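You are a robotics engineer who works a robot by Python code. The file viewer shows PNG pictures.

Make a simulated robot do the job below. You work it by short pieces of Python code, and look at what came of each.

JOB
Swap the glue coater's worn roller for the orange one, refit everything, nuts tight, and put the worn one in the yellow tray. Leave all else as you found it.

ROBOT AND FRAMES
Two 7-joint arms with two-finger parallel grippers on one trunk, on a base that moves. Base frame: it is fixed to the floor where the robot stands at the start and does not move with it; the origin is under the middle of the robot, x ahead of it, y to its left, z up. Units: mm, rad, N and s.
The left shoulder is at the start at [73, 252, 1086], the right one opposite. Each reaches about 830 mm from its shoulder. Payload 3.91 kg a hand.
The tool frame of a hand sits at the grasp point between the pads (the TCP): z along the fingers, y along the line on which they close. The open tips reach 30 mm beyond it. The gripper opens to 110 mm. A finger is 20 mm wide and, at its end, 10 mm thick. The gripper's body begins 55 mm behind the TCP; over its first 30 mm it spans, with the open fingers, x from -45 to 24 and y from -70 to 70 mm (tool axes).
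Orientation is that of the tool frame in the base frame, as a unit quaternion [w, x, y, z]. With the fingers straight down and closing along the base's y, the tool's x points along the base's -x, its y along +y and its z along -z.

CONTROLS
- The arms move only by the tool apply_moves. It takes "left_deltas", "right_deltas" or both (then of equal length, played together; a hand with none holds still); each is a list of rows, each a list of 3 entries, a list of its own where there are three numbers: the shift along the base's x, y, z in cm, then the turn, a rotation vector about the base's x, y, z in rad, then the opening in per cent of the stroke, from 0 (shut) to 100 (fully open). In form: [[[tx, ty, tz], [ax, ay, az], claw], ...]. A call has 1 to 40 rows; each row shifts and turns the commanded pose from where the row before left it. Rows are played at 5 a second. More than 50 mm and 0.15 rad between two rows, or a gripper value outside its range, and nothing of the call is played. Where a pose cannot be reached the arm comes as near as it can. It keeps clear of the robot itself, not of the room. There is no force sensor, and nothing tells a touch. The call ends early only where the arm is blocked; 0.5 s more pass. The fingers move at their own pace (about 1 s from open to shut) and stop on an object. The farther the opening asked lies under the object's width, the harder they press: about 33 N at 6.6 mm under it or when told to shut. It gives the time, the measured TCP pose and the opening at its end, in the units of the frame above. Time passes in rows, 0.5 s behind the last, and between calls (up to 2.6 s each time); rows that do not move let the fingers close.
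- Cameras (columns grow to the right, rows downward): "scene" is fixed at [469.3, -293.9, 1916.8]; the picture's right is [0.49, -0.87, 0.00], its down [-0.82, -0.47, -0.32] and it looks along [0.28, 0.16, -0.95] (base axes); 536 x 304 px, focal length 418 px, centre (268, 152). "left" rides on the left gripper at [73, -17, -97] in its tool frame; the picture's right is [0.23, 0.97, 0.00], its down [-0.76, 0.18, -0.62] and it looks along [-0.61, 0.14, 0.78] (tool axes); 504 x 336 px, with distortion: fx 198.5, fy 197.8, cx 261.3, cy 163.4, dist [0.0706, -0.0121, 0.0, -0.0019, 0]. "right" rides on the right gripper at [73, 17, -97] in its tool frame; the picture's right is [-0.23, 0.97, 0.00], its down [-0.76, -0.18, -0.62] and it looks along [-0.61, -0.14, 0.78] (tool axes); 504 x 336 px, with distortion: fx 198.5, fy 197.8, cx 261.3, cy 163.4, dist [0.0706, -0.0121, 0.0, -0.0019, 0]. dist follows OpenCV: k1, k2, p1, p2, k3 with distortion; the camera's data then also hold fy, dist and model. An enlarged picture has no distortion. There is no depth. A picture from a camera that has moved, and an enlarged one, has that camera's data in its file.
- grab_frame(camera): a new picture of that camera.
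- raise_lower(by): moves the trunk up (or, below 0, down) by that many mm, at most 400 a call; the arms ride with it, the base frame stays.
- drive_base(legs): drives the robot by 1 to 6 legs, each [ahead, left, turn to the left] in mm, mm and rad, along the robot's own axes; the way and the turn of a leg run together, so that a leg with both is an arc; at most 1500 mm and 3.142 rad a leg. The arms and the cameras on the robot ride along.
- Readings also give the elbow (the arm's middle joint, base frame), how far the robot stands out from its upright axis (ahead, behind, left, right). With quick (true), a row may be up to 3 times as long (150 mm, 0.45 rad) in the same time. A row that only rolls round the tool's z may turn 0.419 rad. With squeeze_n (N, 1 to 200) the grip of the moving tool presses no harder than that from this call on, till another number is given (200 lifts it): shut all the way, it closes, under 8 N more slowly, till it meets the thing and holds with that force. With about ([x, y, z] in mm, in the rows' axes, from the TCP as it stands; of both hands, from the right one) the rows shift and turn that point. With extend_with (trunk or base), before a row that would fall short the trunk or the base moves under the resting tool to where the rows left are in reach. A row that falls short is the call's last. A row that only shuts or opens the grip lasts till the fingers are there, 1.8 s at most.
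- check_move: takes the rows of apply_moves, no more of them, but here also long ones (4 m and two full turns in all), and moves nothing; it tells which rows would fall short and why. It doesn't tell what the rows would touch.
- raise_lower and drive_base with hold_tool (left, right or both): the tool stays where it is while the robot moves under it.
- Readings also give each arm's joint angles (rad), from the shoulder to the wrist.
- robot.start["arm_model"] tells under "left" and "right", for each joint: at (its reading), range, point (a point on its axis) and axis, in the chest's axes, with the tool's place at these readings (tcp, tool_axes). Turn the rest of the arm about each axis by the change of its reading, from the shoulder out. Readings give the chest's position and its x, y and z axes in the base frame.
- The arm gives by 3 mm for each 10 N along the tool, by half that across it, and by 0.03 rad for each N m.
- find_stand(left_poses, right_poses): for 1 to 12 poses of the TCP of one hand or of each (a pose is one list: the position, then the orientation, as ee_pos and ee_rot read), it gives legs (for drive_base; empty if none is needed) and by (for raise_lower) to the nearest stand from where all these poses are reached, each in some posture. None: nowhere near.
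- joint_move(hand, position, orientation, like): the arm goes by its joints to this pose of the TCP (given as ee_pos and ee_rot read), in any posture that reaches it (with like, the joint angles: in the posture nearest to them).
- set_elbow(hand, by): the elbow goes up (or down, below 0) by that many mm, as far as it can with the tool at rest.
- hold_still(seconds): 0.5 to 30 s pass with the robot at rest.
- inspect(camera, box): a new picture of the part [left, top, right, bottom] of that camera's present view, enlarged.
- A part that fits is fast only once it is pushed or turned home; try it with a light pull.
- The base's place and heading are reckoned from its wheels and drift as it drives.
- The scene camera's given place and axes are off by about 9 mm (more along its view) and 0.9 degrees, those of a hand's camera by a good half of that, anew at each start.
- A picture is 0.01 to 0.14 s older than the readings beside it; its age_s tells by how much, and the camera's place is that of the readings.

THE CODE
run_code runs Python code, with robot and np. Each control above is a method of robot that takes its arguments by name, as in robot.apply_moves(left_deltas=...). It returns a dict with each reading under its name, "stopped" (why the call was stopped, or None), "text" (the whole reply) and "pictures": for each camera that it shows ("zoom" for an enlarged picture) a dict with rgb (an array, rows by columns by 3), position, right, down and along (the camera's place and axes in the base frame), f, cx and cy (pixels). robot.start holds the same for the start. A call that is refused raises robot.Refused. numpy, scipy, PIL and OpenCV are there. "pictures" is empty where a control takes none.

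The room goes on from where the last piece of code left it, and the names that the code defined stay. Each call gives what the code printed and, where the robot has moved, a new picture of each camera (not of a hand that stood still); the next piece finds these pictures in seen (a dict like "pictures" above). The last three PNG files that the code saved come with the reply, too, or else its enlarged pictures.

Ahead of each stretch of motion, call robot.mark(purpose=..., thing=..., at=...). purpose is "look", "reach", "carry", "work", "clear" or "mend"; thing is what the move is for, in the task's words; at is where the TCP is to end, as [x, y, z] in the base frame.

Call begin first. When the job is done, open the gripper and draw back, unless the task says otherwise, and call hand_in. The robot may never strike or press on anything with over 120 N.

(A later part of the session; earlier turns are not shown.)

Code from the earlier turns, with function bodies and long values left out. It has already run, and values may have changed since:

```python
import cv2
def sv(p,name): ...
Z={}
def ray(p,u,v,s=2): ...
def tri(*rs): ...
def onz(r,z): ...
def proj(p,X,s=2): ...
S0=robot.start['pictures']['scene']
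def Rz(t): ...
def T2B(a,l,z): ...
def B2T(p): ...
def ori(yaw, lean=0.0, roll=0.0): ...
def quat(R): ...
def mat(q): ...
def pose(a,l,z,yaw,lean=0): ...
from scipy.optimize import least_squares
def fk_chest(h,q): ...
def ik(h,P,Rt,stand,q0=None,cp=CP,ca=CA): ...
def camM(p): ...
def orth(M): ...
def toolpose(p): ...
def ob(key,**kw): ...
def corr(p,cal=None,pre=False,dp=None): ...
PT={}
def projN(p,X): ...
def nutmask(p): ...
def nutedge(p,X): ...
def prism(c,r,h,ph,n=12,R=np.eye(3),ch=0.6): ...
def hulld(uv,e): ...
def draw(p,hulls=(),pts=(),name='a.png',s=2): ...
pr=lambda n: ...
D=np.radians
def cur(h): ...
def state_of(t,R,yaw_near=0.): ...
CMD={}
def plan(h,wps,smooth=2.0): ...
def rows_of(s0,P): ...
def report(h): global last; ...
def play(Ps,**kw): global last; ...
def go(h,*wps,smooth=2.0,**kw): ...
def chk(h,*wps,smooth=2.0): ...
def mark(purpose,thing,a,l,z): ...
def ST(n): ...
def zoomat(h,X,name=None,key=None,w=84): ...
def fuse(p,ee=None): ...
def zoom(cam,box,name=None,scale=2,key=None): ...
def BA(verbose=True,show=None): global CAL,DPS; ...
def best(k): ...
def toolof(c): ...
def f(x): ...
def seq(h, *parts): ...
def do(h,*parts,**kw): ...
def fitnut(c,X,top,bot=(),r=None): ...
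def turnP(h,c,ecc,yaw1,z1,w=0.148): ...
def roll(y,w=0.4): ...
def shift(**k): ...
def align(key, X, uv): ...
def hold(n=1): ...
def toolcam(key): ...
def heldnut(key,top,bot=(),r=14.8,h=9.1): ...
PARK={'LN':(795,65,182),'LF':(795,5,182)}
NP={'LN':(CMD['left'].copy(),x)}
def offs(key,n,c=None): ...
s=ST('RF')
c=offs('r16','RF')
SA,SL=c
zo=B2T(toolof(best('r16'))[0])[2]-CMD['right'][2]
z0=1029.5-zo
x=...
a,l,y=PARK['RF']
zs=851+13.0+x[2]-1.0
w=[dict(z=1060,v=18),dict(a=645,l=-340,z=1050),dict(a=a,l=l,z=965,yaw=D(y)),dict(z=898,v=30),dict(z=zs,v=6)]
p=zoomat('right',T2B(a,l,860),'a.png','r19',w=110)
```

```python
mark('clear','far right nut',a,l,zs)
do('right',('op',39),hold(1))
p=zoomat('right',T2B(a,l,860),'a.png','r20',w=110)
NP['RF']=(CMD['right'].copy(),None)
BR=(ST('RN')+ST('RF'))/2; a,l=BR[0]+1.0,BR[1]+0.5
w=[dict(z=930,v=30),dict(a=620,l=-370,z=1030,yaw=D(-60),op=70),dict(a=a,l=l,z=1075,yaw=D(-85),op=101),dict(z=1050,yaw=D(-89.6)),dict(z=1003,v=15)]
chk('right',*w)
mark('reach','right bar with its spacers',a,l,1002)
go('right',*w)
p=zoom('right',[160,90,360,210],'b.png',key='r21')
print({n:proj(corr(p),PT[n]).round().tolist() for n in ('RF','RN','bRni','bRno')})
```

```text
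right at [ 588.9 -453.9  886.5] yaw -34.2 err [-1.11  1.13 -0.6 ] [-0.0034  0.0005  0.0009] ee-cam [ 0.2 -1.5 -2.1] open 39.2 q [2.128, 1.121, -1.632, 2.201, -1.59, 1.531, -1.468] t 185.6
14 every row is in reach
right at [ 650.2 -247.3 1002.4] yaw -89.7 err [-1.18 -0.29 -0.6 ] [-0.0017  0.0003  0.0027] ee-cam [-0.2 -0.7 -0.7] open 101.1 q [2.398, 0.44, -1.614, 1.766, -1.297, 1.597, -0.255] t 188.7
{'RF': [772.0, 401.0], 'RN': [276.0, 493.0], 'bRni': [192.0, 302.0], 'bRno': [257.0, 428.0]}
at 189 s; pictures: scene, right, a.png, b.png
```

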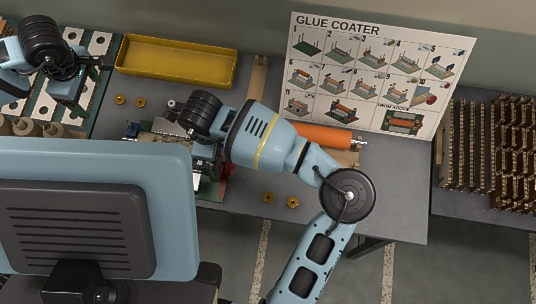

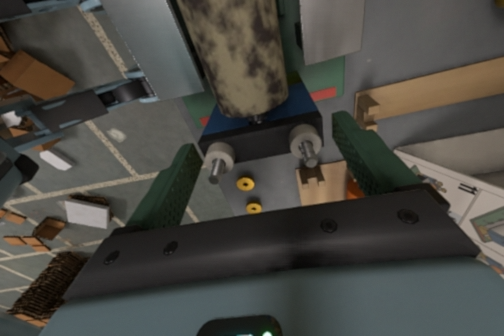

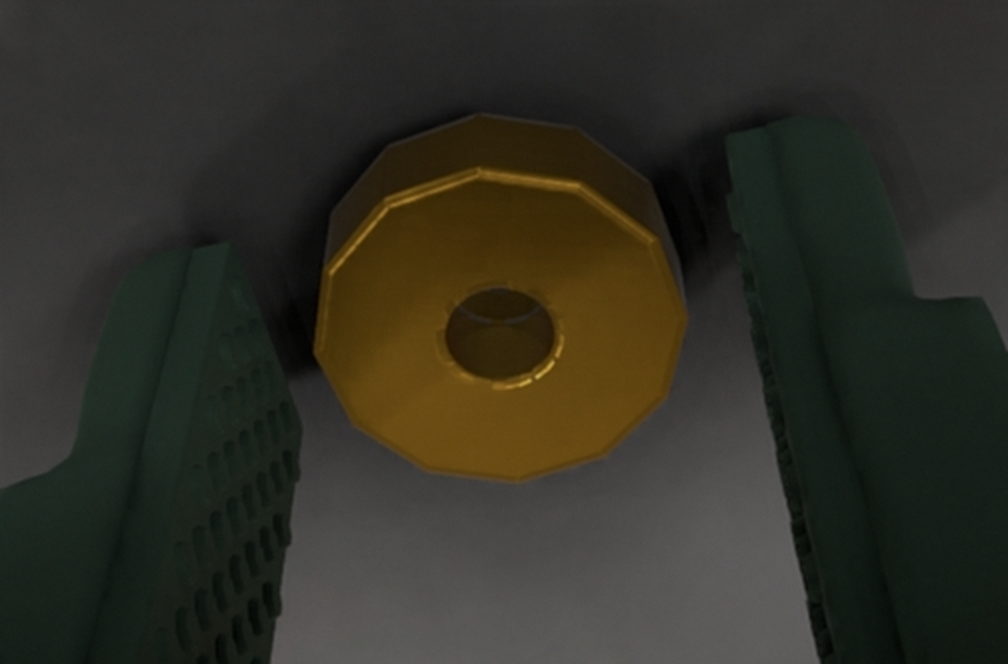

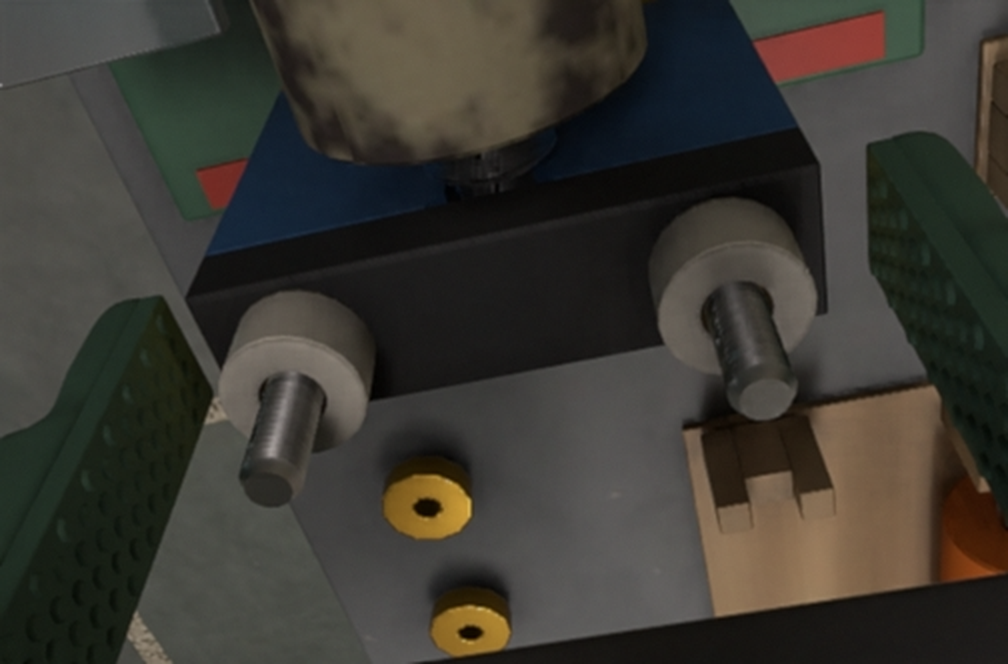

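```python
x=heldnut('r20',[(479,167),(582,181),(658,239),(688,319),(671,396),(608,456),(519,484),(426,473),(352,428),(314,354),(325,272),(385,203)],[(481,113),(575,127),(650,181),(388,148),(331,212)])
NP['RF']=(NP['RF'][0],x)
ob('r21',RF=(765,398),RN=(268,488),bRni=(186,300))
BA(show=['RN','RF'])
PT['BRc']=(PT['RN']+PT['RF'])/2
c=offs('r21','BRc')
t,R=toolof(best('r21')); print('studs in tool',(R.T@(PT['RN']-t)).round(2),(R.T@(PT['RF']-t)).round(2))
zt=B2T(t)[2]-CMD['right'][2]
mark('work','right bar with its spacers',c[0],c[1],1055)
do('right',shift(a=c[0],l=c[1],z=1001.8-zt),hold(1),('op',0),hold(1))
BARR_CMD=CMD['right'].copy()
p=zoom('right',[160,90,360,210],'a.png',key='r22')
go('right',dict(dz=8,v=4))
p=zoom('right',[160,90,360,210],'b.png',key='r23')
```

```text
nut top centre in tool [ 1.32  0.19 21.33] phase 7.2 3.0
cost 48.16395057543271
left [4.5887, 5.7146, 1.3116, -0.0015, -0.0087, 0.0025]
right [-0.0079, -2.3923, -3.4151, 0.0055, -0.0033, 0.0059]
scene [-5.8086, -7.2112, 6.8877, 0.0071, 0.0003, -0.0034]
odo [-0.7348, -2.2553, 0.0047]
fin [9.7119, 0.7397, 30.093]
RF [ 680.2 -247.2 1009.8] [0.3 0.3 0.8]
RN [ 620.3 -247.6 1009.8] [0.3 0.2 0.8]
res ('l5', -1, 1, 731, 545) [-0.4  2.3]
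res ('l7', -1, 1, 721, 385) [ 0.3 -2.9]
res ('l8', -1, 1, 658, 374) [-0.  -2.2]
pose dev {'l1': [-0.0, -0.3, 0.3], 'l2': [-0.3, 0.1, -0.4], 'l7': [-0.3, -0.2, -0.0], 'l5': [0.4, 0.5, -0.1], 'l11': [0.3, 0.2, 0.0], 'l21': [-0.0, -0.2, 0.4], 'l10': [0.2, 1.0, -0.5], 'l29': [0.0, 0.2, 0.1], 'l32': [-0.4, -0.0, 0.1], 'r1': [-0.0, 0.2, 0.4], 'r11': [-0.3, -0.5, 0.1], 'r14': [0.2, -0.1, 0.2], 'r3': [-0.3, -0.2, -0.4], 'r10': [-0.0, -0.3, -0.2], 'r21': [0.5, -0.4, 0.1], 'r7': [0.7, 0.2, -0.0], 'r16': [-0.5, 0.1, -0.1], 's1': [0.0, 0.1, -0.0]}
tool [ 650.64 -248.08 1002.18] cmd [ 651.33 -246.99 1003.  ] stud in tool [ 0.72 -0.39 -7.6 ] -> cmd on axis [ 650.93 -246.3 ] z offset -0.82
studs in tool [  0.65 -30.37  -7.6 ] [ 0.79 29.58 -7.61]
right at [ 649.8 -247.1 1001.5] yaw -89.8 err [-1.15 -0.77 -1.15] [-0.003   0.0027  0.0039] ee-cam [-0.4 -0.2  0.9] open 87.6 q [2.398, 0.438, -1.613, 1.77, -1.299, 1.597, -0.25] t 190.1
right at [ 650.6 -246.8 1010.4] yaw -89.7 err [-0.29 -0.51 -0.17] [-0.0014  0.0034  0.0028] ee-cam [-1.1 -1.   0.6] open 87.6 q [2.409, 0.436, -1.602, 1.759, -1.285, 1.611, -0.255] t 191.2
at 191 s; pictures: scene, right, a.png, b.png
```

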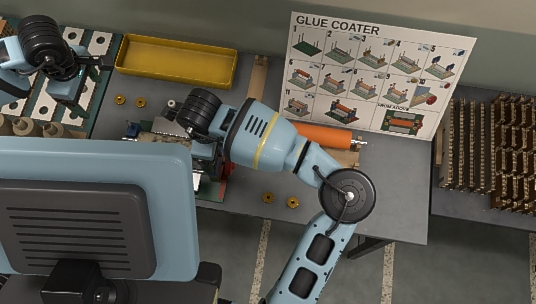

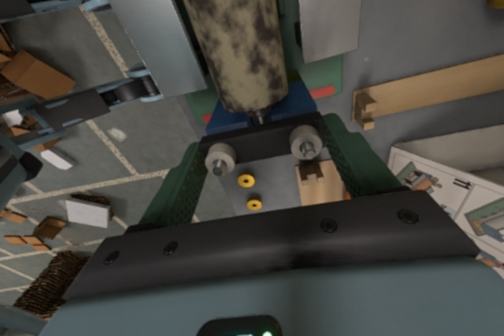

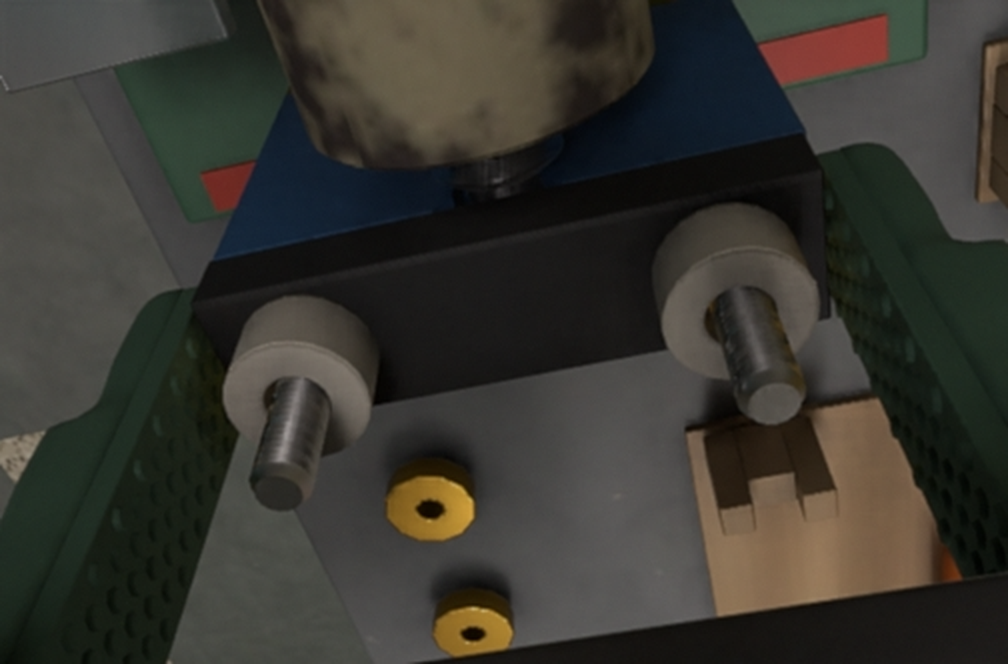

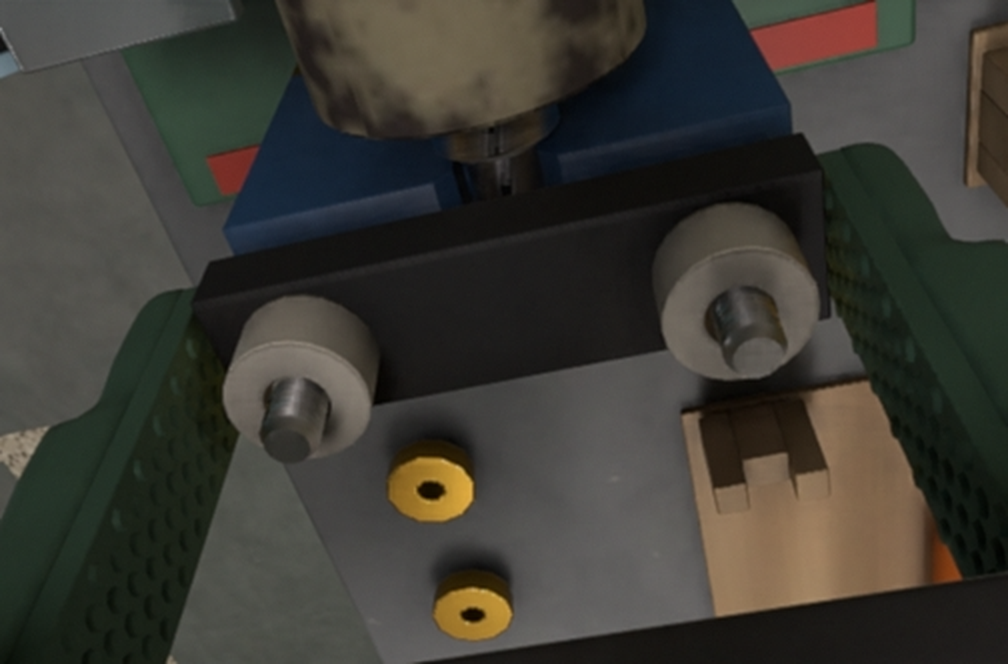

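```python
a,l,y=PARK['BR']
mark('carry','right bar with its spacers',a,l,884)
w=[dict(z=1020,v=7),dict(z=1052,v=9),dict(z=1066,v=12),dict(a=625,l=-390,z=1060,yaw=D(-45),v=28,w=0.12),dict(a=a,l=l,z=965,yaw=D(y),v=28,w=0.12),dict(z=897,v=22),dict(z=884.2,v=6)]
chk('right',*w)
go('right',*w)
p=zoom('right',[160,90,360,210],'a.png',key='r24')
```

```text
27 every row is in reach
right at [ 594.7 -559.5  883.9] yaw 0.3 err [-0.34  0.5  -0.25] [-0.0027 -0.002   0.0005] ee-cam [-0.6 -1.7 -1.2] open 87.6 q [2.091, 1.358, -1.593, 2.087, -1.59, 1.539, -2.421] t 196.9
at 197 s; pictures: scene, right, a.png
```

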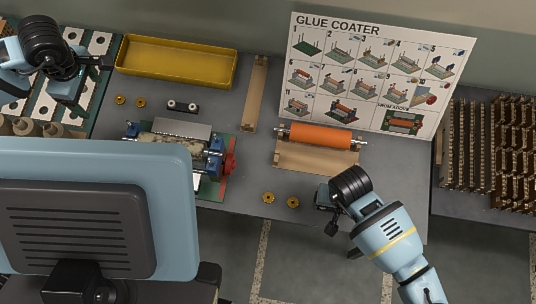

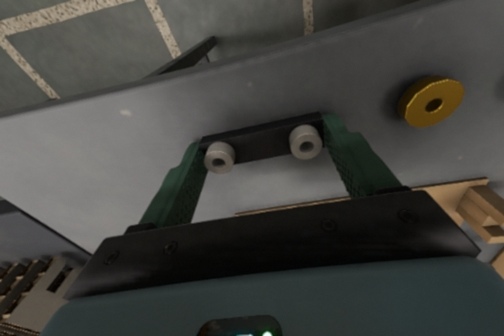

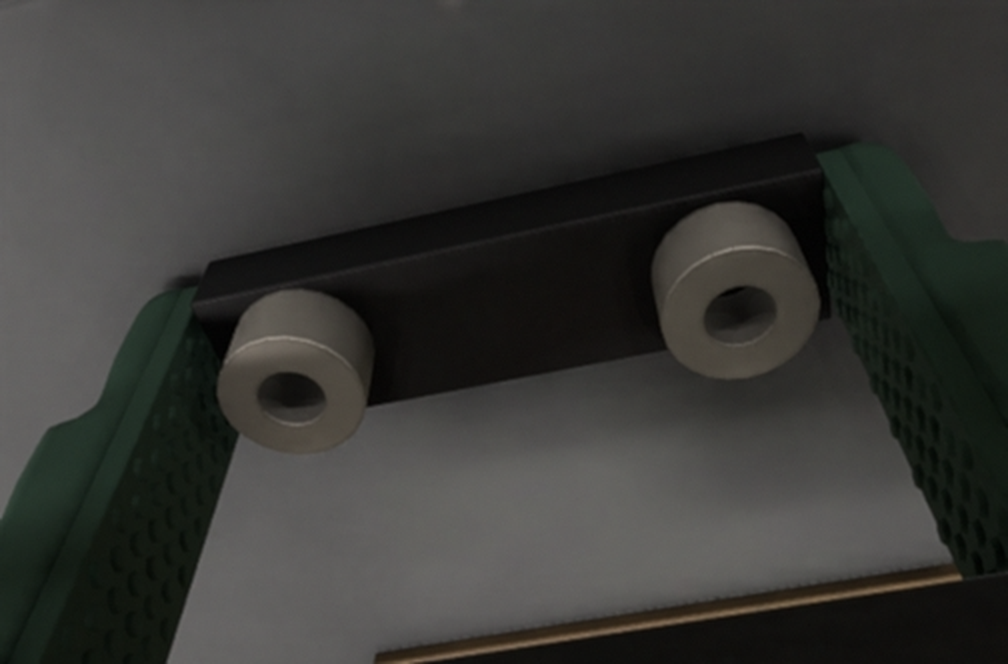

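```python
mark('clear','right bar with its spacers',a,l,884)
do('right',('op',100),hold(1))
p=zoom('right',[160,90,360,210],None,key='r25')
NP['BR']=(CMD['right'].copy(),None)
zoom('scene',[115,112,235,180],'a.png',key='s6')
zoom('scene',[268,105,378,167],'b.png',key='s7')
zoom('left',[260,0,400,60],'c.png',key='l35');
```

```text
right at [ 594.5 -559.6  883.9] yaw 0.3 err [-0.48  0.44 -0.26] [-0.0028 -0.0021  0.0007] ee-cam [-0.6 -1.7 -1.3] open 100.3 q [2.091, 1.358, -1.593, 2.087, -1.59, 1.539, -2.421] t 197.6
at 198 s; pictures: scene, right, a.png, b.png, c.png
```

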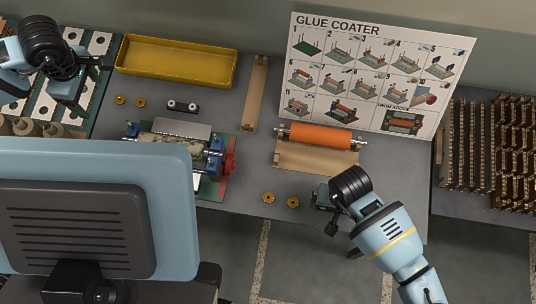

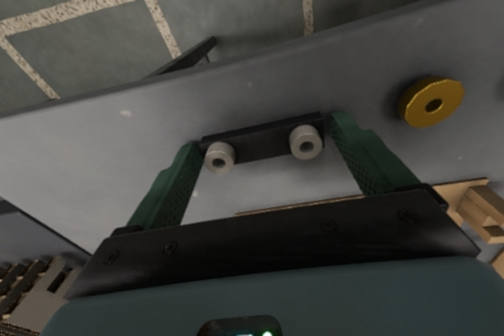

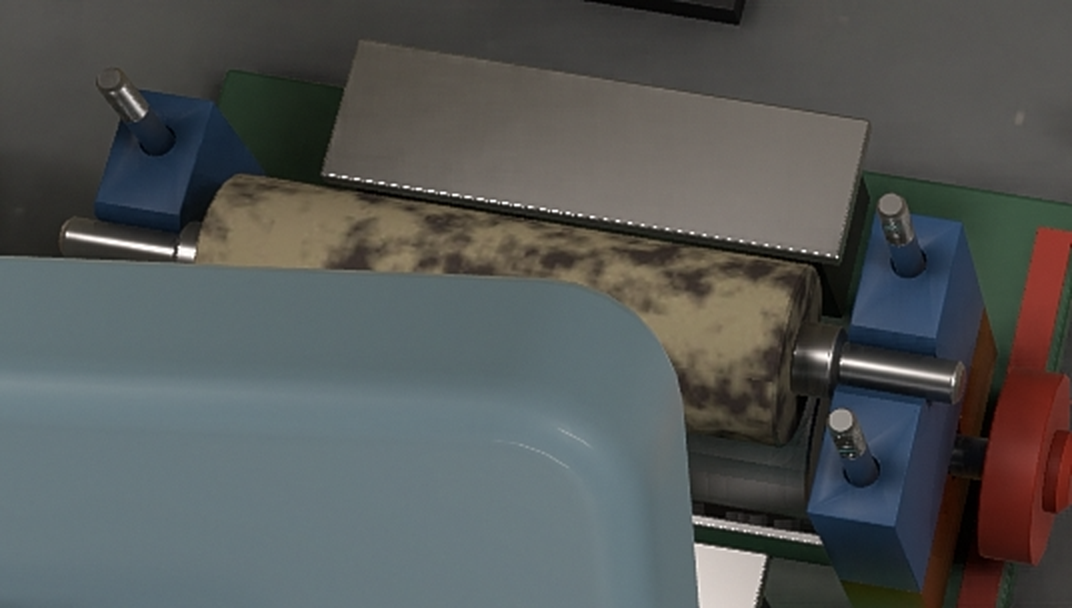

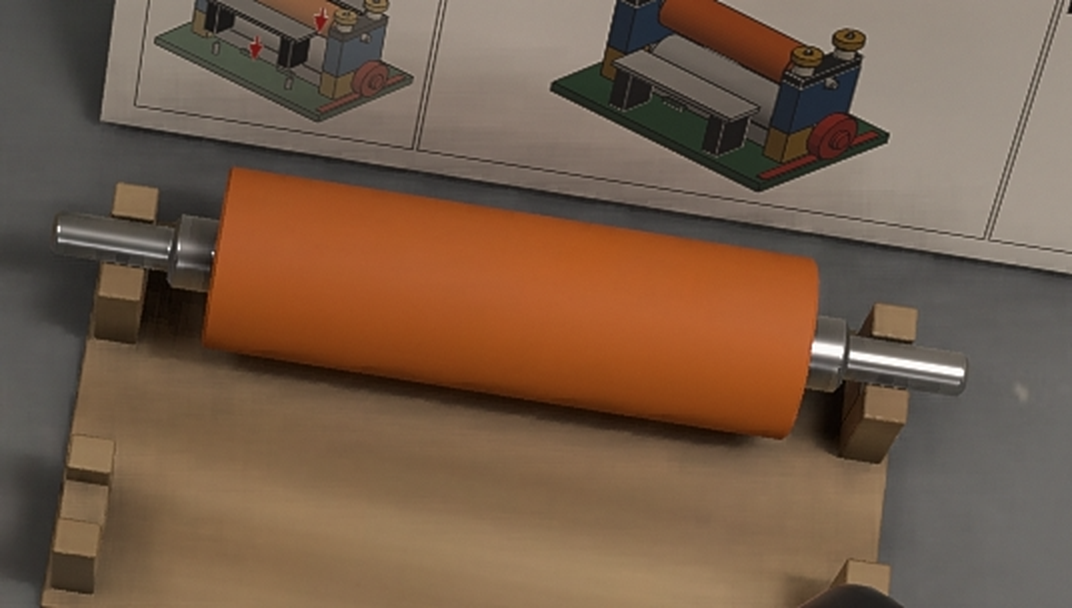

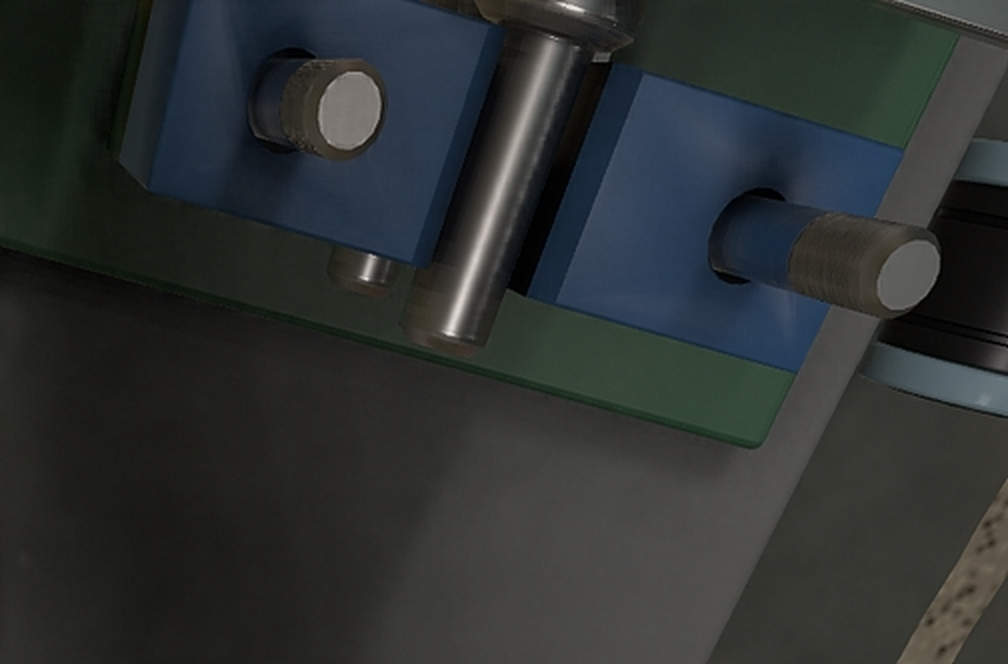

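```python
c=toolcam('lfb')
for uv in [(473,182),(528,190),(590,205),(625,235),(700,345),(745,440),(790,475),(870,502),(1000,655)]:
    o,d=ray(c,*uv); X=o+d*(9.7-o[0])/d[0]; print(uv,'thick',round(X[1]-55.7,1),'from tip',round(30-X[2],1))
for k in ('s6','s7'): Z[k]['cam']='scene'
# worn shaft ends, orange shaft ends
print('worn L',tri(ray(corr(Z['s6']),64,238),ray(corr(Z['l35']),438,338)), B2T(tri(ray(corr(Z['s6']),64,238),ray(corr(Z['l35']),438,338),ray(best('l12'),664,90))[0]))
print('worn R',B2T(tri(ray(corr(Z['s6']),961,384),ray(best('r3'),268,334))[0]))
print('orange L',B2T(tri(ray(corr(Z['s7']),55,231),ray(corr(Z['r5']),895,394),ray(corr(Z['r12']),147,378))[0]),tri(ray(corr(Z['s7']),55,231),ray(corr(Z['r5']),895,394),ray(corr(Z['r12']),147,378))[1])
print('orange R',B2T(tri(ray(corr(Z['s7']),965,375),ray(corr(Z['r5']),210,544))[0]))
for n,(u1,v1),(u2,v2) in [('FL',(156,232),(965,240)),('FR',(735,324),(263,372)),('BR',(774,153),(278,517))]:
    X=tri(ray(corr(Z['s3']),u1,v1),ray(corr(Z['r6']),u2,v2)); print('tray',n,B2T(X[0]),X[1])
print('tray BL',B2T(onz(ray(corr(Z['s3']),210,70),890)))
s=CMD['left'].copy()
for lean,aa in [(0,935),(0.15,932),(0.25,930),(0.33,929)]:
    P=plan('left',[dict(a=aa,l=-50,z=897,yaw=D(90.5),lean=lean)])
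    print(lean,robot.check_move(left_deltas=rows_of(s,P))['text'])
```

```text
(473, 182) thick -0.0 from tip -0.2
(528, 190) thick 3.8 from tip -0.7
(590, 205) thick 7.9 from tip -0.4
(625, 235) thick 9.2 from tip 2.8
(700, 345) thick 9.5 from tip 15.0
(745, 440) thick 8.4 from tip 24.8
(790, 475) thick 10.0 from tip 27.5
(870, 502) thick 14.2 from tip 28.7
(1000, 655) thick 15.8 from tip 40.8
worn L (array([616.5, 204.7, 961.3]), [0.9, 0.9]) [649.3917913  -18.62851016 961.6       ]
worn R [ 650.70260182 -267.05902716  958.8       ]
orange L [ 772.23804247 -372.59094966  883.7       ] [0.8, 0.7, 0.2]
orange R [ 771.3274476  -621.27711899  886.4       ]
tray FL [878.25663116  95.58289503 890.1       ] [0.2, 0.2]
tray FR [ 880.97182206 -228.80897869  885.1       ] [0.8, 0.8]
tray BR [ 988.77459106 -229.09707131  888.1       ] [0.7, 0.7]
tray BL [985.19674834  96.14087089 890.        ]
0 left hand would fall short: row 8, 9, 10 (row 8: the arm is stretched; short by 33.0 mm and 0.0 rad; no clear posture reaches the last pose from here; it does with the base 100.0 mm ahead and 0.0 to the left and the trunk moved by -150.0; with extend_with the robot looks for a place from which the rows are in reach)
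0.15 left hand would fall short: row 9, 10 (row 9: the arm is stretched; short by 25.0 mm and 0.017 rad; no clear posture reaches the last pose from here; it does with the base 100.0 mm ahead and 0.0 to the left; it does with the tool turned by [0.175, -0.489, 0.0] rad about the base axes; with extend_with the robot looks for a place from which the rows are in reach)
0.25 left hand would fall short: row 10 (row 10: the arm is stretched; short by 7.0 mm and 0.0 rad; the last pose is in reach with the trunk moved by -50.0 mm; with extend_with the robot looks for a place from which the rows are in reach)
0.33 every row is in reach
at 198 s; pictures: scene
```

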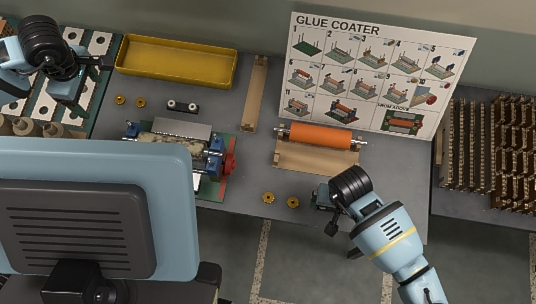

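```python
X=tri(ray(corr(Z['s7']),101,121),ray(corr(Z['r5']),928,470),ray(corr(Z['r12']),243,398)); print(B2T(X[0]),X[1])
X=tri(ray(corr(Z['s7']),135,104),ray(corr(Z['r5']),905,494),ray(corr(Z['r12']),219,439)); print(B2T(X[0]),X[1])
X=tri(ray(corr(Z['s7']),414,149),ray(corr(Z['r5']),698,537)); print(B2T(X[0]),X[1])
S0['cam']='scene'
print([B2T(onz(ray(corr(S0),291,12,1),z)).round() for z in (1080,1100,1120)],[B2T(onz(ray(corr(S0),476,38,1),z)).round() for z in (1080,1100,1120)])
print(B2T(onz(ray(corr(S0),431,141,1),851)))
```

```text
[ 821.22538945 -377.75717032  851.7       ] [1.0, 0.5, 0.6]
[ 823.94808228 -386.94231832  860.1       ] [0.6, 0.7, 0.1]
[ 823.38636451 -466.55120271  861.2       ] [0.5, 0.5]
[array([ 995., -374., 1080.]), array([ 979., -375., 1100.]), array([ 964., -377., 1120.])] [array([ 998., -811., 1080.]), array([ 983., -802., 1100.]), array([ 967., -793., 1120.])]
[ 823.07484969 -798.67412115  851.        ]
at 198 s; pictures: none, as the robot has not moved
```

```python
wl=[dict(a=650.3,l=-144,z=1062,op=68),dict(z=979,v=25)]
wr=[dict(z=935,v=25),dict(a=745,l=-505,z=1000,yaw=D(-40),op=80)]
chk('left',*wl); chk('right',*wr)
mark('reach','worn roller',650.3,-144,979)
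play({'left':plan('left',wl),'right':plan('right',wr)})
zoom('left',[130,0,380,200],'a.png',key='l36')
p=zoomat('right',T2B(772,-385,885),'b.png','r26',w=100)
p=zoomat('right',T2B(771,-608,885),'c.png','r27',w=100)
```

```text
11 every row is in reach
10 every row is in reach
left at [ 648.8 -144.3  979.2] yaw 90.5 err [-1.52 -0.27  0.2 ] [ 0.0001  0.0006 -0.0012] ee-cam [-0.1  0.4  0.6] open 68.7 q [2.409, 0.307, -1.695, 1.707, -1.288, 1.504, -0.187] t 200.3
right at [ 742.8 -504.4  999.3] yaw -40.0 err [-2.23  0.65 -0.73] [ 0.0002 -0.0036  0.0028] ee-cam [ 1.1  0.2 -0.2] open 80.2 q [2.253, 0.857, -1.491, 1.471, -1.487, 1.773, -1.82] t 200.3
at 200 s; pictures: scene, right, left, a.png, b.png, c.png
```

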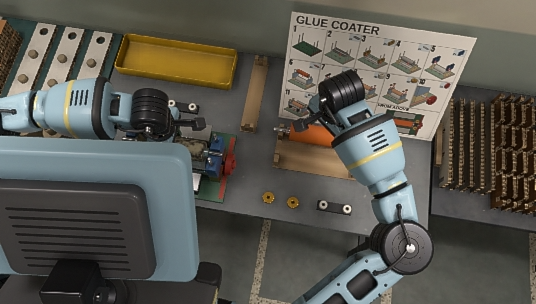

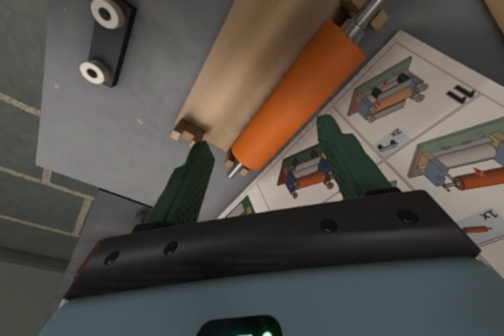

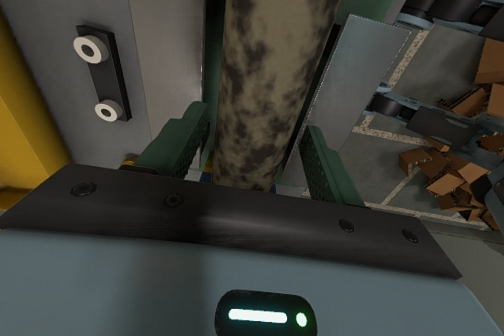

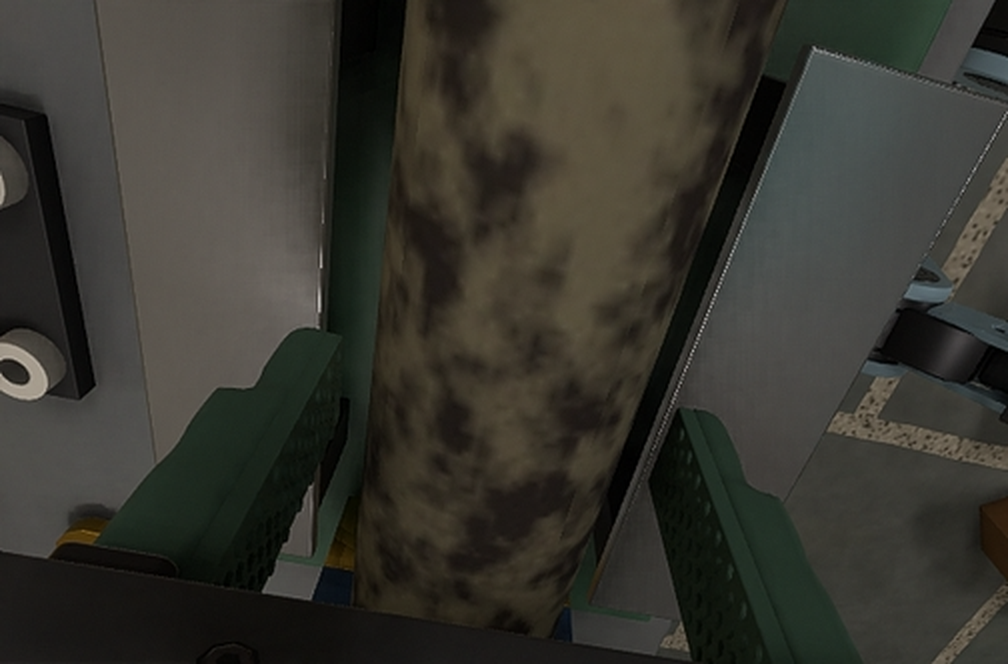

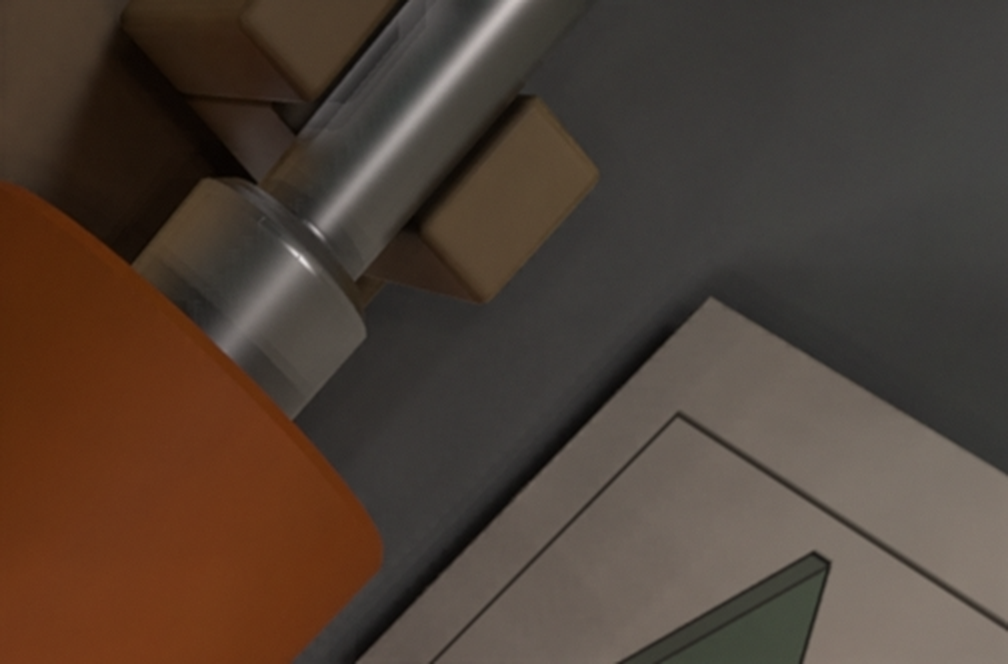

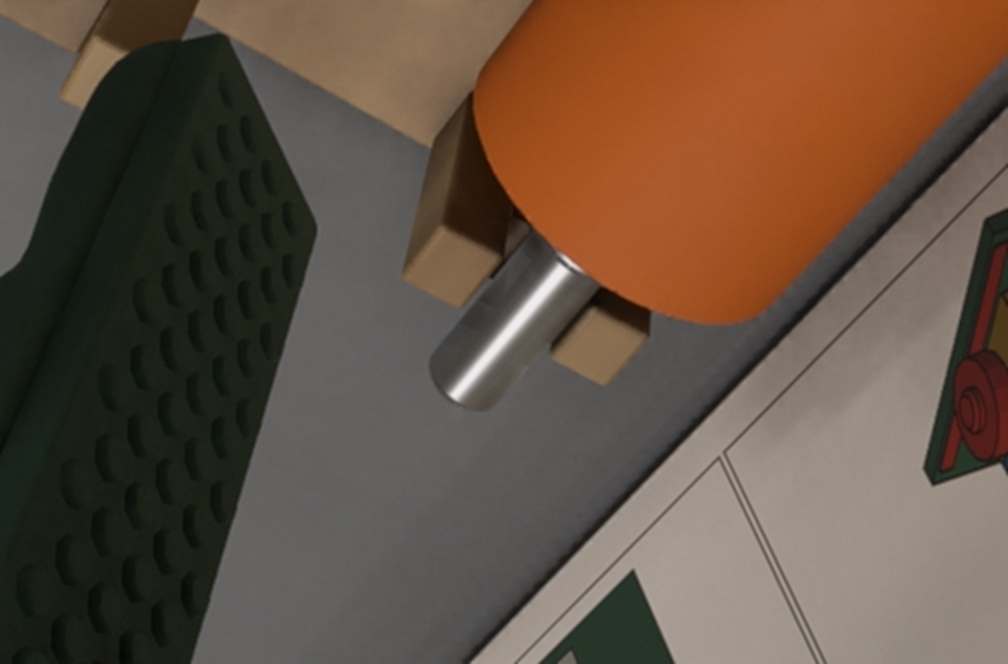

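```python
def cylaxis(c,e1,e2,r):
    o=np.array(c['position']); ns=[]
    for e in (e1,e2):
        ds=np.array([ray(c,*uv)[1] for uv in e]); ns.append(np.linalg.svd(ds)[2][-1])
    m=ray(c,*np.mean([np.mean(e1,0),np.mean(e2,0)],0))[1]
    ns=[n if n@m>0 else -n for n in ns]; d=np.cross(*ns); d/=np.linalg.norm(d)
    X=o+np.linalg.solve(np.array([ns[0],ns[1],d]),[r,r,0]); return X,d
c=corr(Z['l36'])
for r_ in (24,25):
    X,d=cylaxis(c,[(405,0),(385,230),(355,600)],[(787,0),(700,235),(630,425),(555,630)],r_)
    t,R=toolof(c); X=X+d*((t-X)@d); print(r_,B2T(X).round(1),B2T(d).round(3),'in tool',(R.T@(X-t)).round(1))
```

```text
24 [ 651.1 -144.4  963. ] [ 0.015 -1.     0.025] in tool [ 0.4 -2.4 16.5]
25 [ 650.8 -144.6  958.3] [ 0.015 -1.     0.025] in tool [ 0.5 -2.  21.2]
at 200 s; pictures: none, as the robot has not moved
```

```python
mark('work','worn roller',651.8,-144,1000)
do('left',shift(a=651.8,z=978.5),hold(1),('op',0),hold(1))
go('left',dict(dz=22,v=8))
zoom('left',[130,0,380,200],'a.png',key='l37')
zoom('scene',[115,100,245,180],'b.png');
```

```text
left at [ 650.3 -143.7  979.1] yaw 90.6 err [-1.52  0.27  0.63] [ 0.0011 -0.0007 -0.0012] ee-cam [-0.3  0.1  1.2] open 48.8 q [2.407, 0.307, -1.695, 1.7, -1.29, 1.506, -0.192] t 201.7
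left at [ 651.5 -143.3 1000.8] yaw 90.6 err [-0.35  0.75  0.33] [ 0.001   0.0004 -0.0022] ee-cam [ 0.2 -0.4 -0.1] open 48.8 q [2.435, 0.305, -1.667, 1.679, -1.258, 1.545, -0.206] t 203.0
at 203 s; pictures: scene, left, a.png, b.png
```

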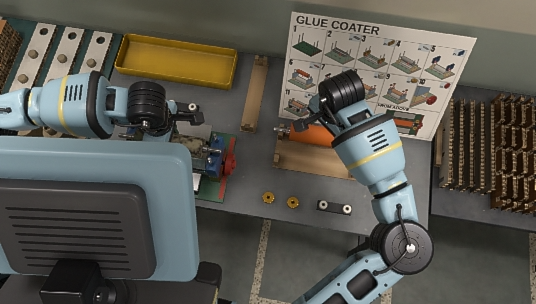

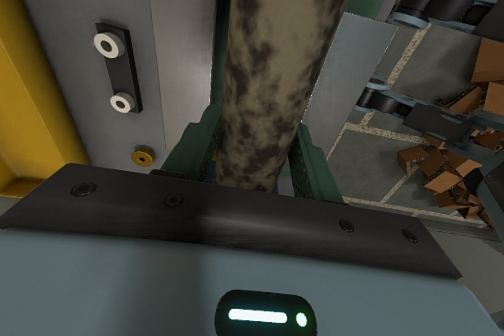

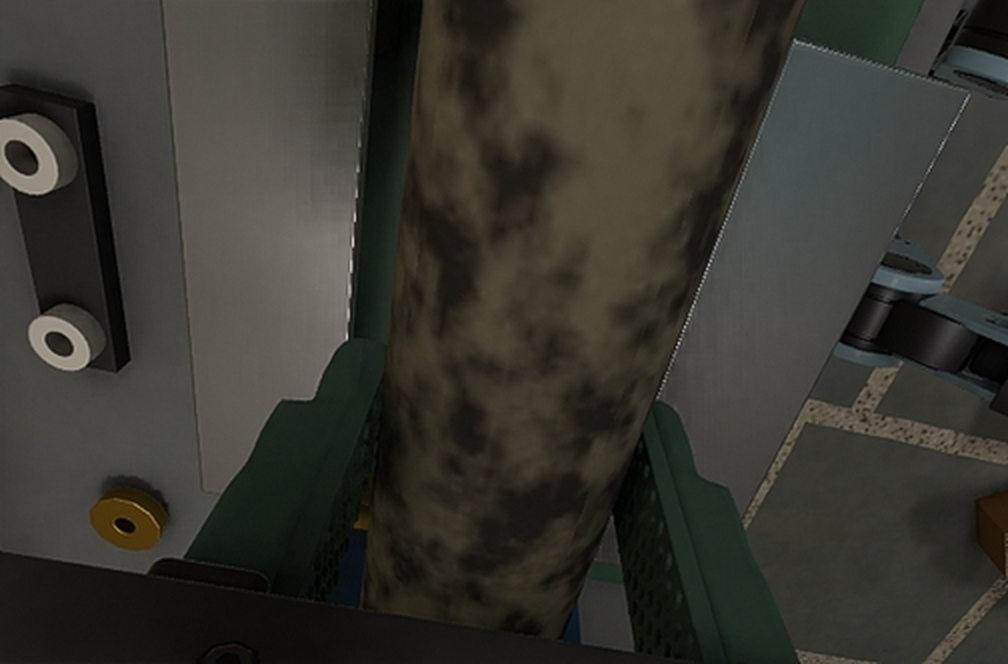

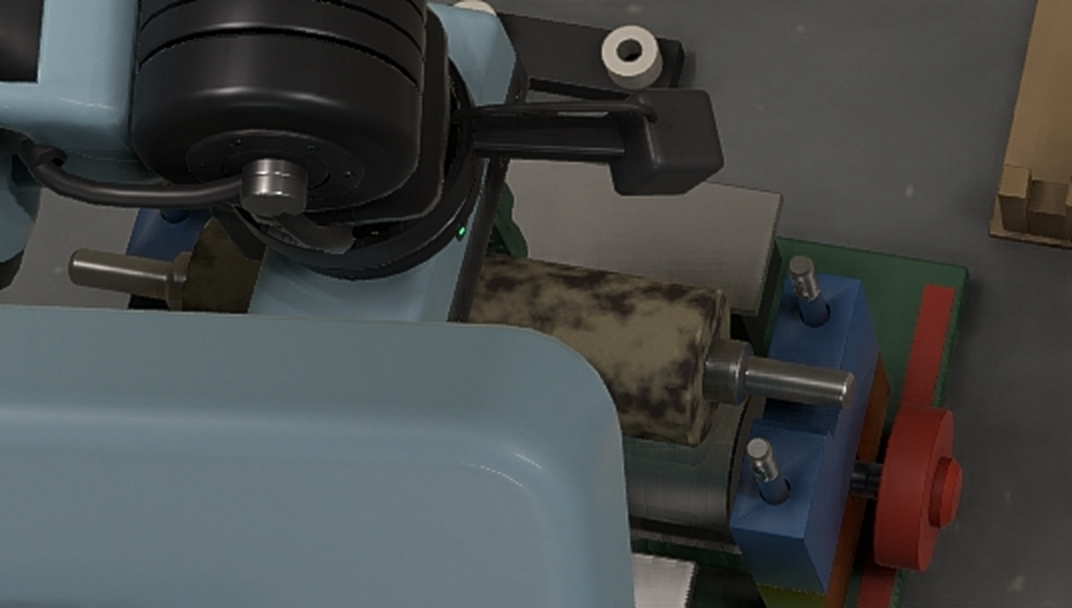

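```python
LE=0.36
A=939; ta=A-18*np.sin(LE)+0.8; tz=879+18*np.cos(LE)
w=[dict(z=1065,v=25),dict(a=760,l=-105,z=1060,lean=0.15,v=35),dict(a=ta,l=-60,z=975,lean=LE,v=35),dict(z=tz+38,v=25)]
chk('left',*(w+[dict(z=tz)]))
mark('carry','worn roller',ta,-60,tz)
go('left',*w)
p=zoom('left',[60,0,460,230],'a.png',key='l38')
zoom('scene',[100,20,260,110],'b.png',key='s8');
```

```text
17 every row is in reach
left at [932.4 -59.9 933. ] yaw 90.4 err [-1.05  0.11 -0.88] [-0.0024 -0.0057  0.0013] ee-cam [-0.3  1.4  1.9] open 48.8 q [2.201, 0.03, -1.758, 0.529, -1.541, 1.246, -1.044] t 206.9
at 207 s; pictures: scene, left, a.png, b.png
```

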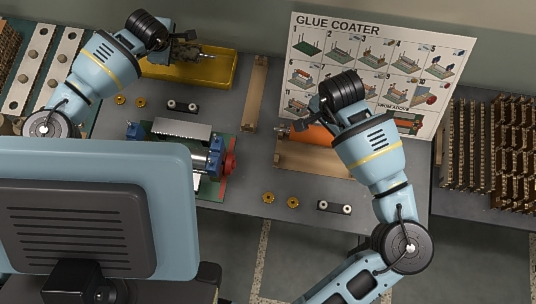

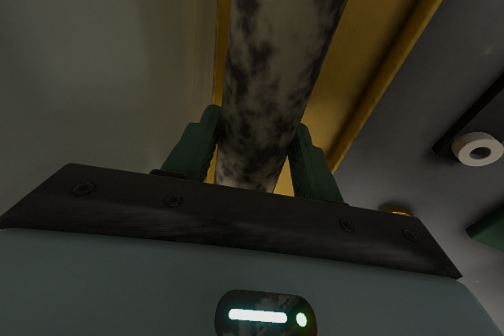

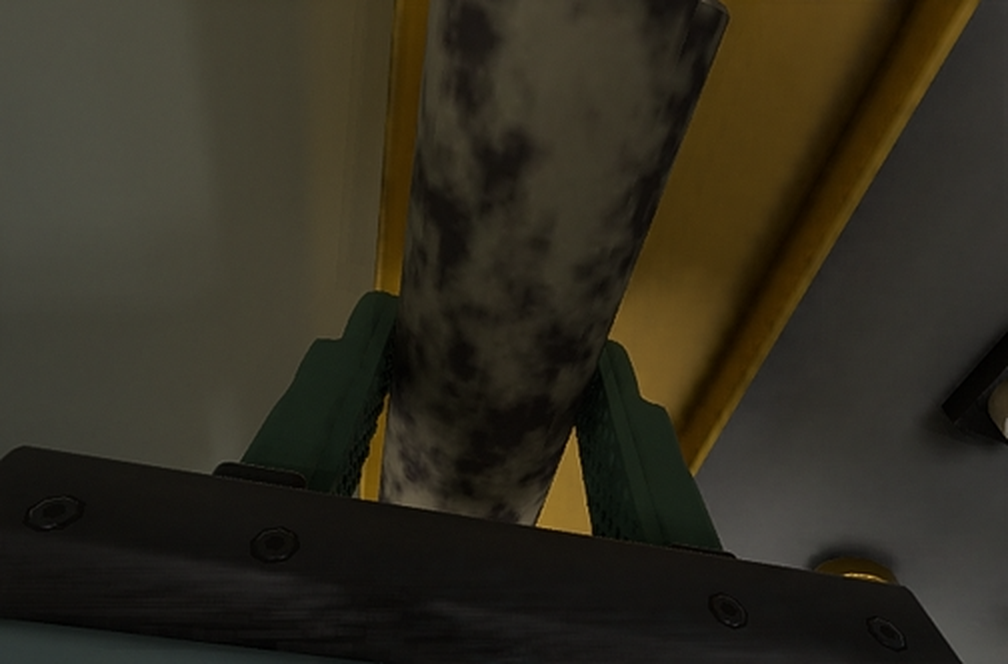

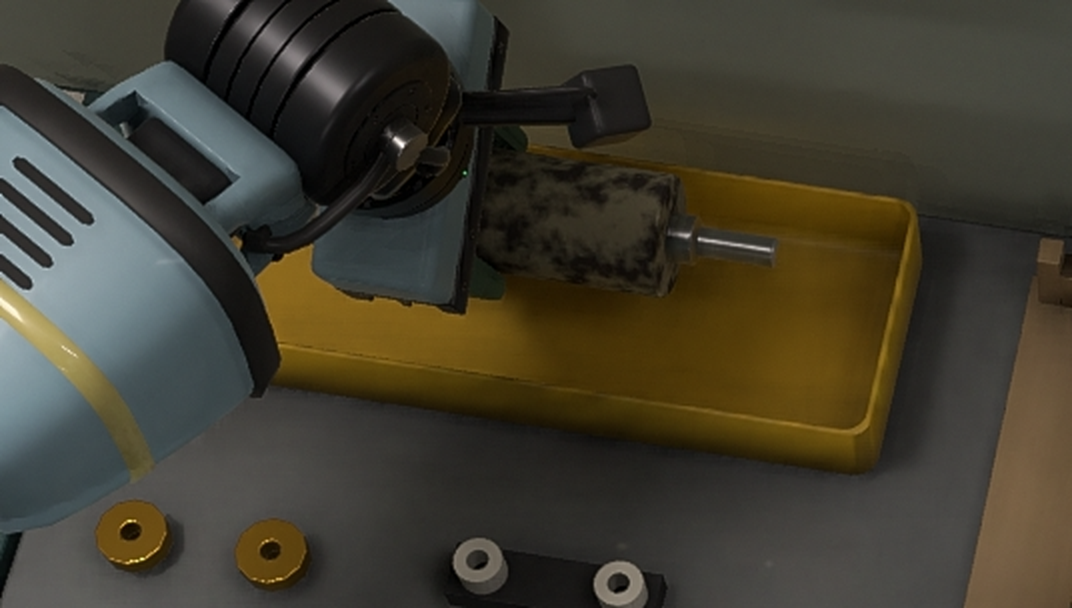

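```python
c=corr(Z['l38'])
for n,uvs in dict(far=[(394,0),(376,285)],near=[(980,0),(700,468)]).items():
    print(n,[[B2T(onz(ray(c,*uv),z)).round(1)[:2].tolist() for uv in uvs] for z in (885,890)])
c=corr(Z['s8'])
print('scene near',[[B2T(onz(ray(c,*uv),z)).round(1)[:2].tolist() for uv in [(300,345),(840,432)]] for z in (885,890)],'far',[[B2T(onz(ray(c,*uv),z)).round(1)[:2].tolist() for uv in [(660,163),(890,195)]] for z in (885,890)])
```

```text
far [[[992.4, -126.0], [991.1, -54.0]], [[989.6, -126.1], [988.3, -56.5]]]
near [[[875.1, -150.4], [873.9, -35.9]], [[876.3, -149.6], [875.1, -39.1]]]
scene near [[[879.2, 11.3], [878.4, -219.0]], [[876.6, 9.0], [875.8, -220.1]]] far [[[991.6, -116.5], [993.1, -216.5]], [[988.4, -118.1], [990.0, -217.6]]]
at 207 s; pictures: none, as the robot has not moved
```

```python
go('left',dict(z=903,v=15),dict(z=893.5,v=5))
p=zoom('left',[60,0,460,230],'a.png',key='l39')
```

```text
left at [932.  -59.8 895.6] yaw 90.5 err [-1.44  0.17  2.12] [-0.0002 -0.0013  0.0031] ee-cam [-0.3  0.   0.2] open 48.8 q [2.142, 0.031, -1.773, 0.534, -1.564, 1.187, -1.028] t 208.3
at 208 s; pictures: scene, left, a.png
```

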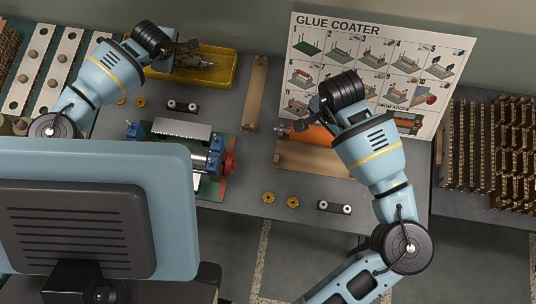

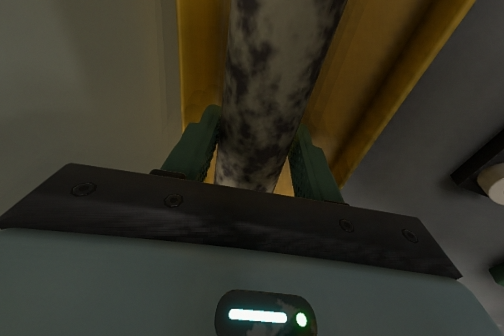

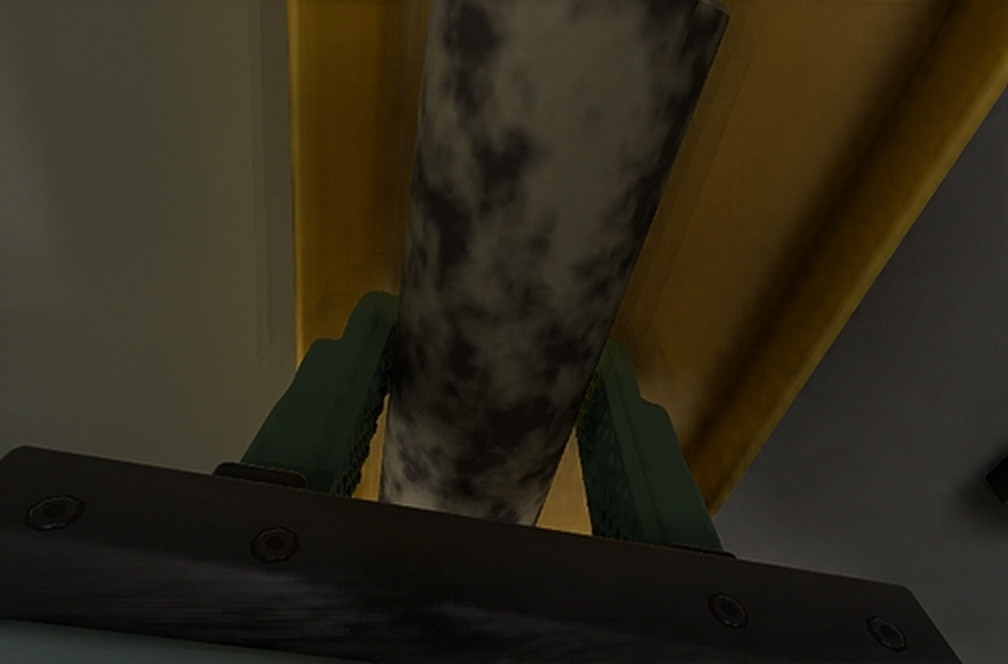

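```python
p=zoom('right',[200,0,420,190],None,key='r28')
def omask(p):
    hsv=cv2.cvtColor(cv2.GaussianBlur(p['rgb'],(3,3),0),cv2.COLOR_RGB2HSV)
    return ((hsv[...,0]>=4)&(hsv[...,0]<=14)&(hsv[...,1]>170)&(hsv[...,2]>45)).astype(np.uint8)
def oedge(p):
    m=omask(p); cs,_=cv2.findContours(m,cv2.RETR_EXTERNAL,cv2.CHAIN_APPROX_NONE); c=max(cs,key=cv2.contourArea)
    e=c[:,0,:].astype(float)+0.5; H,W=m.shape
    return e[(e[:,0]>2)&(e[:,0]<W-2)&(e[:,1]>2)&(e[:,1]<H-2)][::3]
def cyl(c,d,r,L,ch=1.0,n=48):
    d=d/np.linalg.norm(d); u=np.cross(d,[0,0,1.]); u/=np.linalg.norm(u); v=np.cross(d,u); t=np.arange(n)*2*np.pi/n
    ring=np.outer(np.cos(t),u)+np.outer(np.sin(t),v)
    return np.vstack([c+s*d*(L/2-e)+ring*(r-ch+e) for s in (-1,1) for e in (0,ch)])
for ks in (['r26','r27','r28'],['r26','r27','r28','r5','s7']):
    cs=[corr(Z[k]) for k in ks]; es=[oedge(c) for c in cs]
    def mdl(x): return cyl(T2B(*x[:3]),T2B(x[3],1,x[4]),x[5],x[6])
    def f(x): return np.r_[np.concatenate([hulld(projN(c,mdl(x)),e) for c,e in zip(cs,es)]),(x[5]-24.6)*30,x[4]*3000]
    s=least_squares(f,[772,-497,885,0,0,24.5,160],loss='cauchy',x_scale=[1,1,1,.01,.01,1,1]); print(s.x.round(3),s.cost/len(s.fun))
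OR=s.x.copy()
draw(cs[2],[mdl(s.x)],name='a.png');
```

```text
[ 7.71900e+02 -4.96067e+02  8.85184e+02 -4.00000e-03  0.00000e+00
  2.46000e+01  1.59053e+02] 0.19547462809443714
[ 7.72304e+02 -4.96437e+02  8.83225e+02 -4.00000e-03  0.00000e+00
  2.50200e+01  1.60151e+02] 0.4677221376845704
at 208 s; pictures: a.png
```

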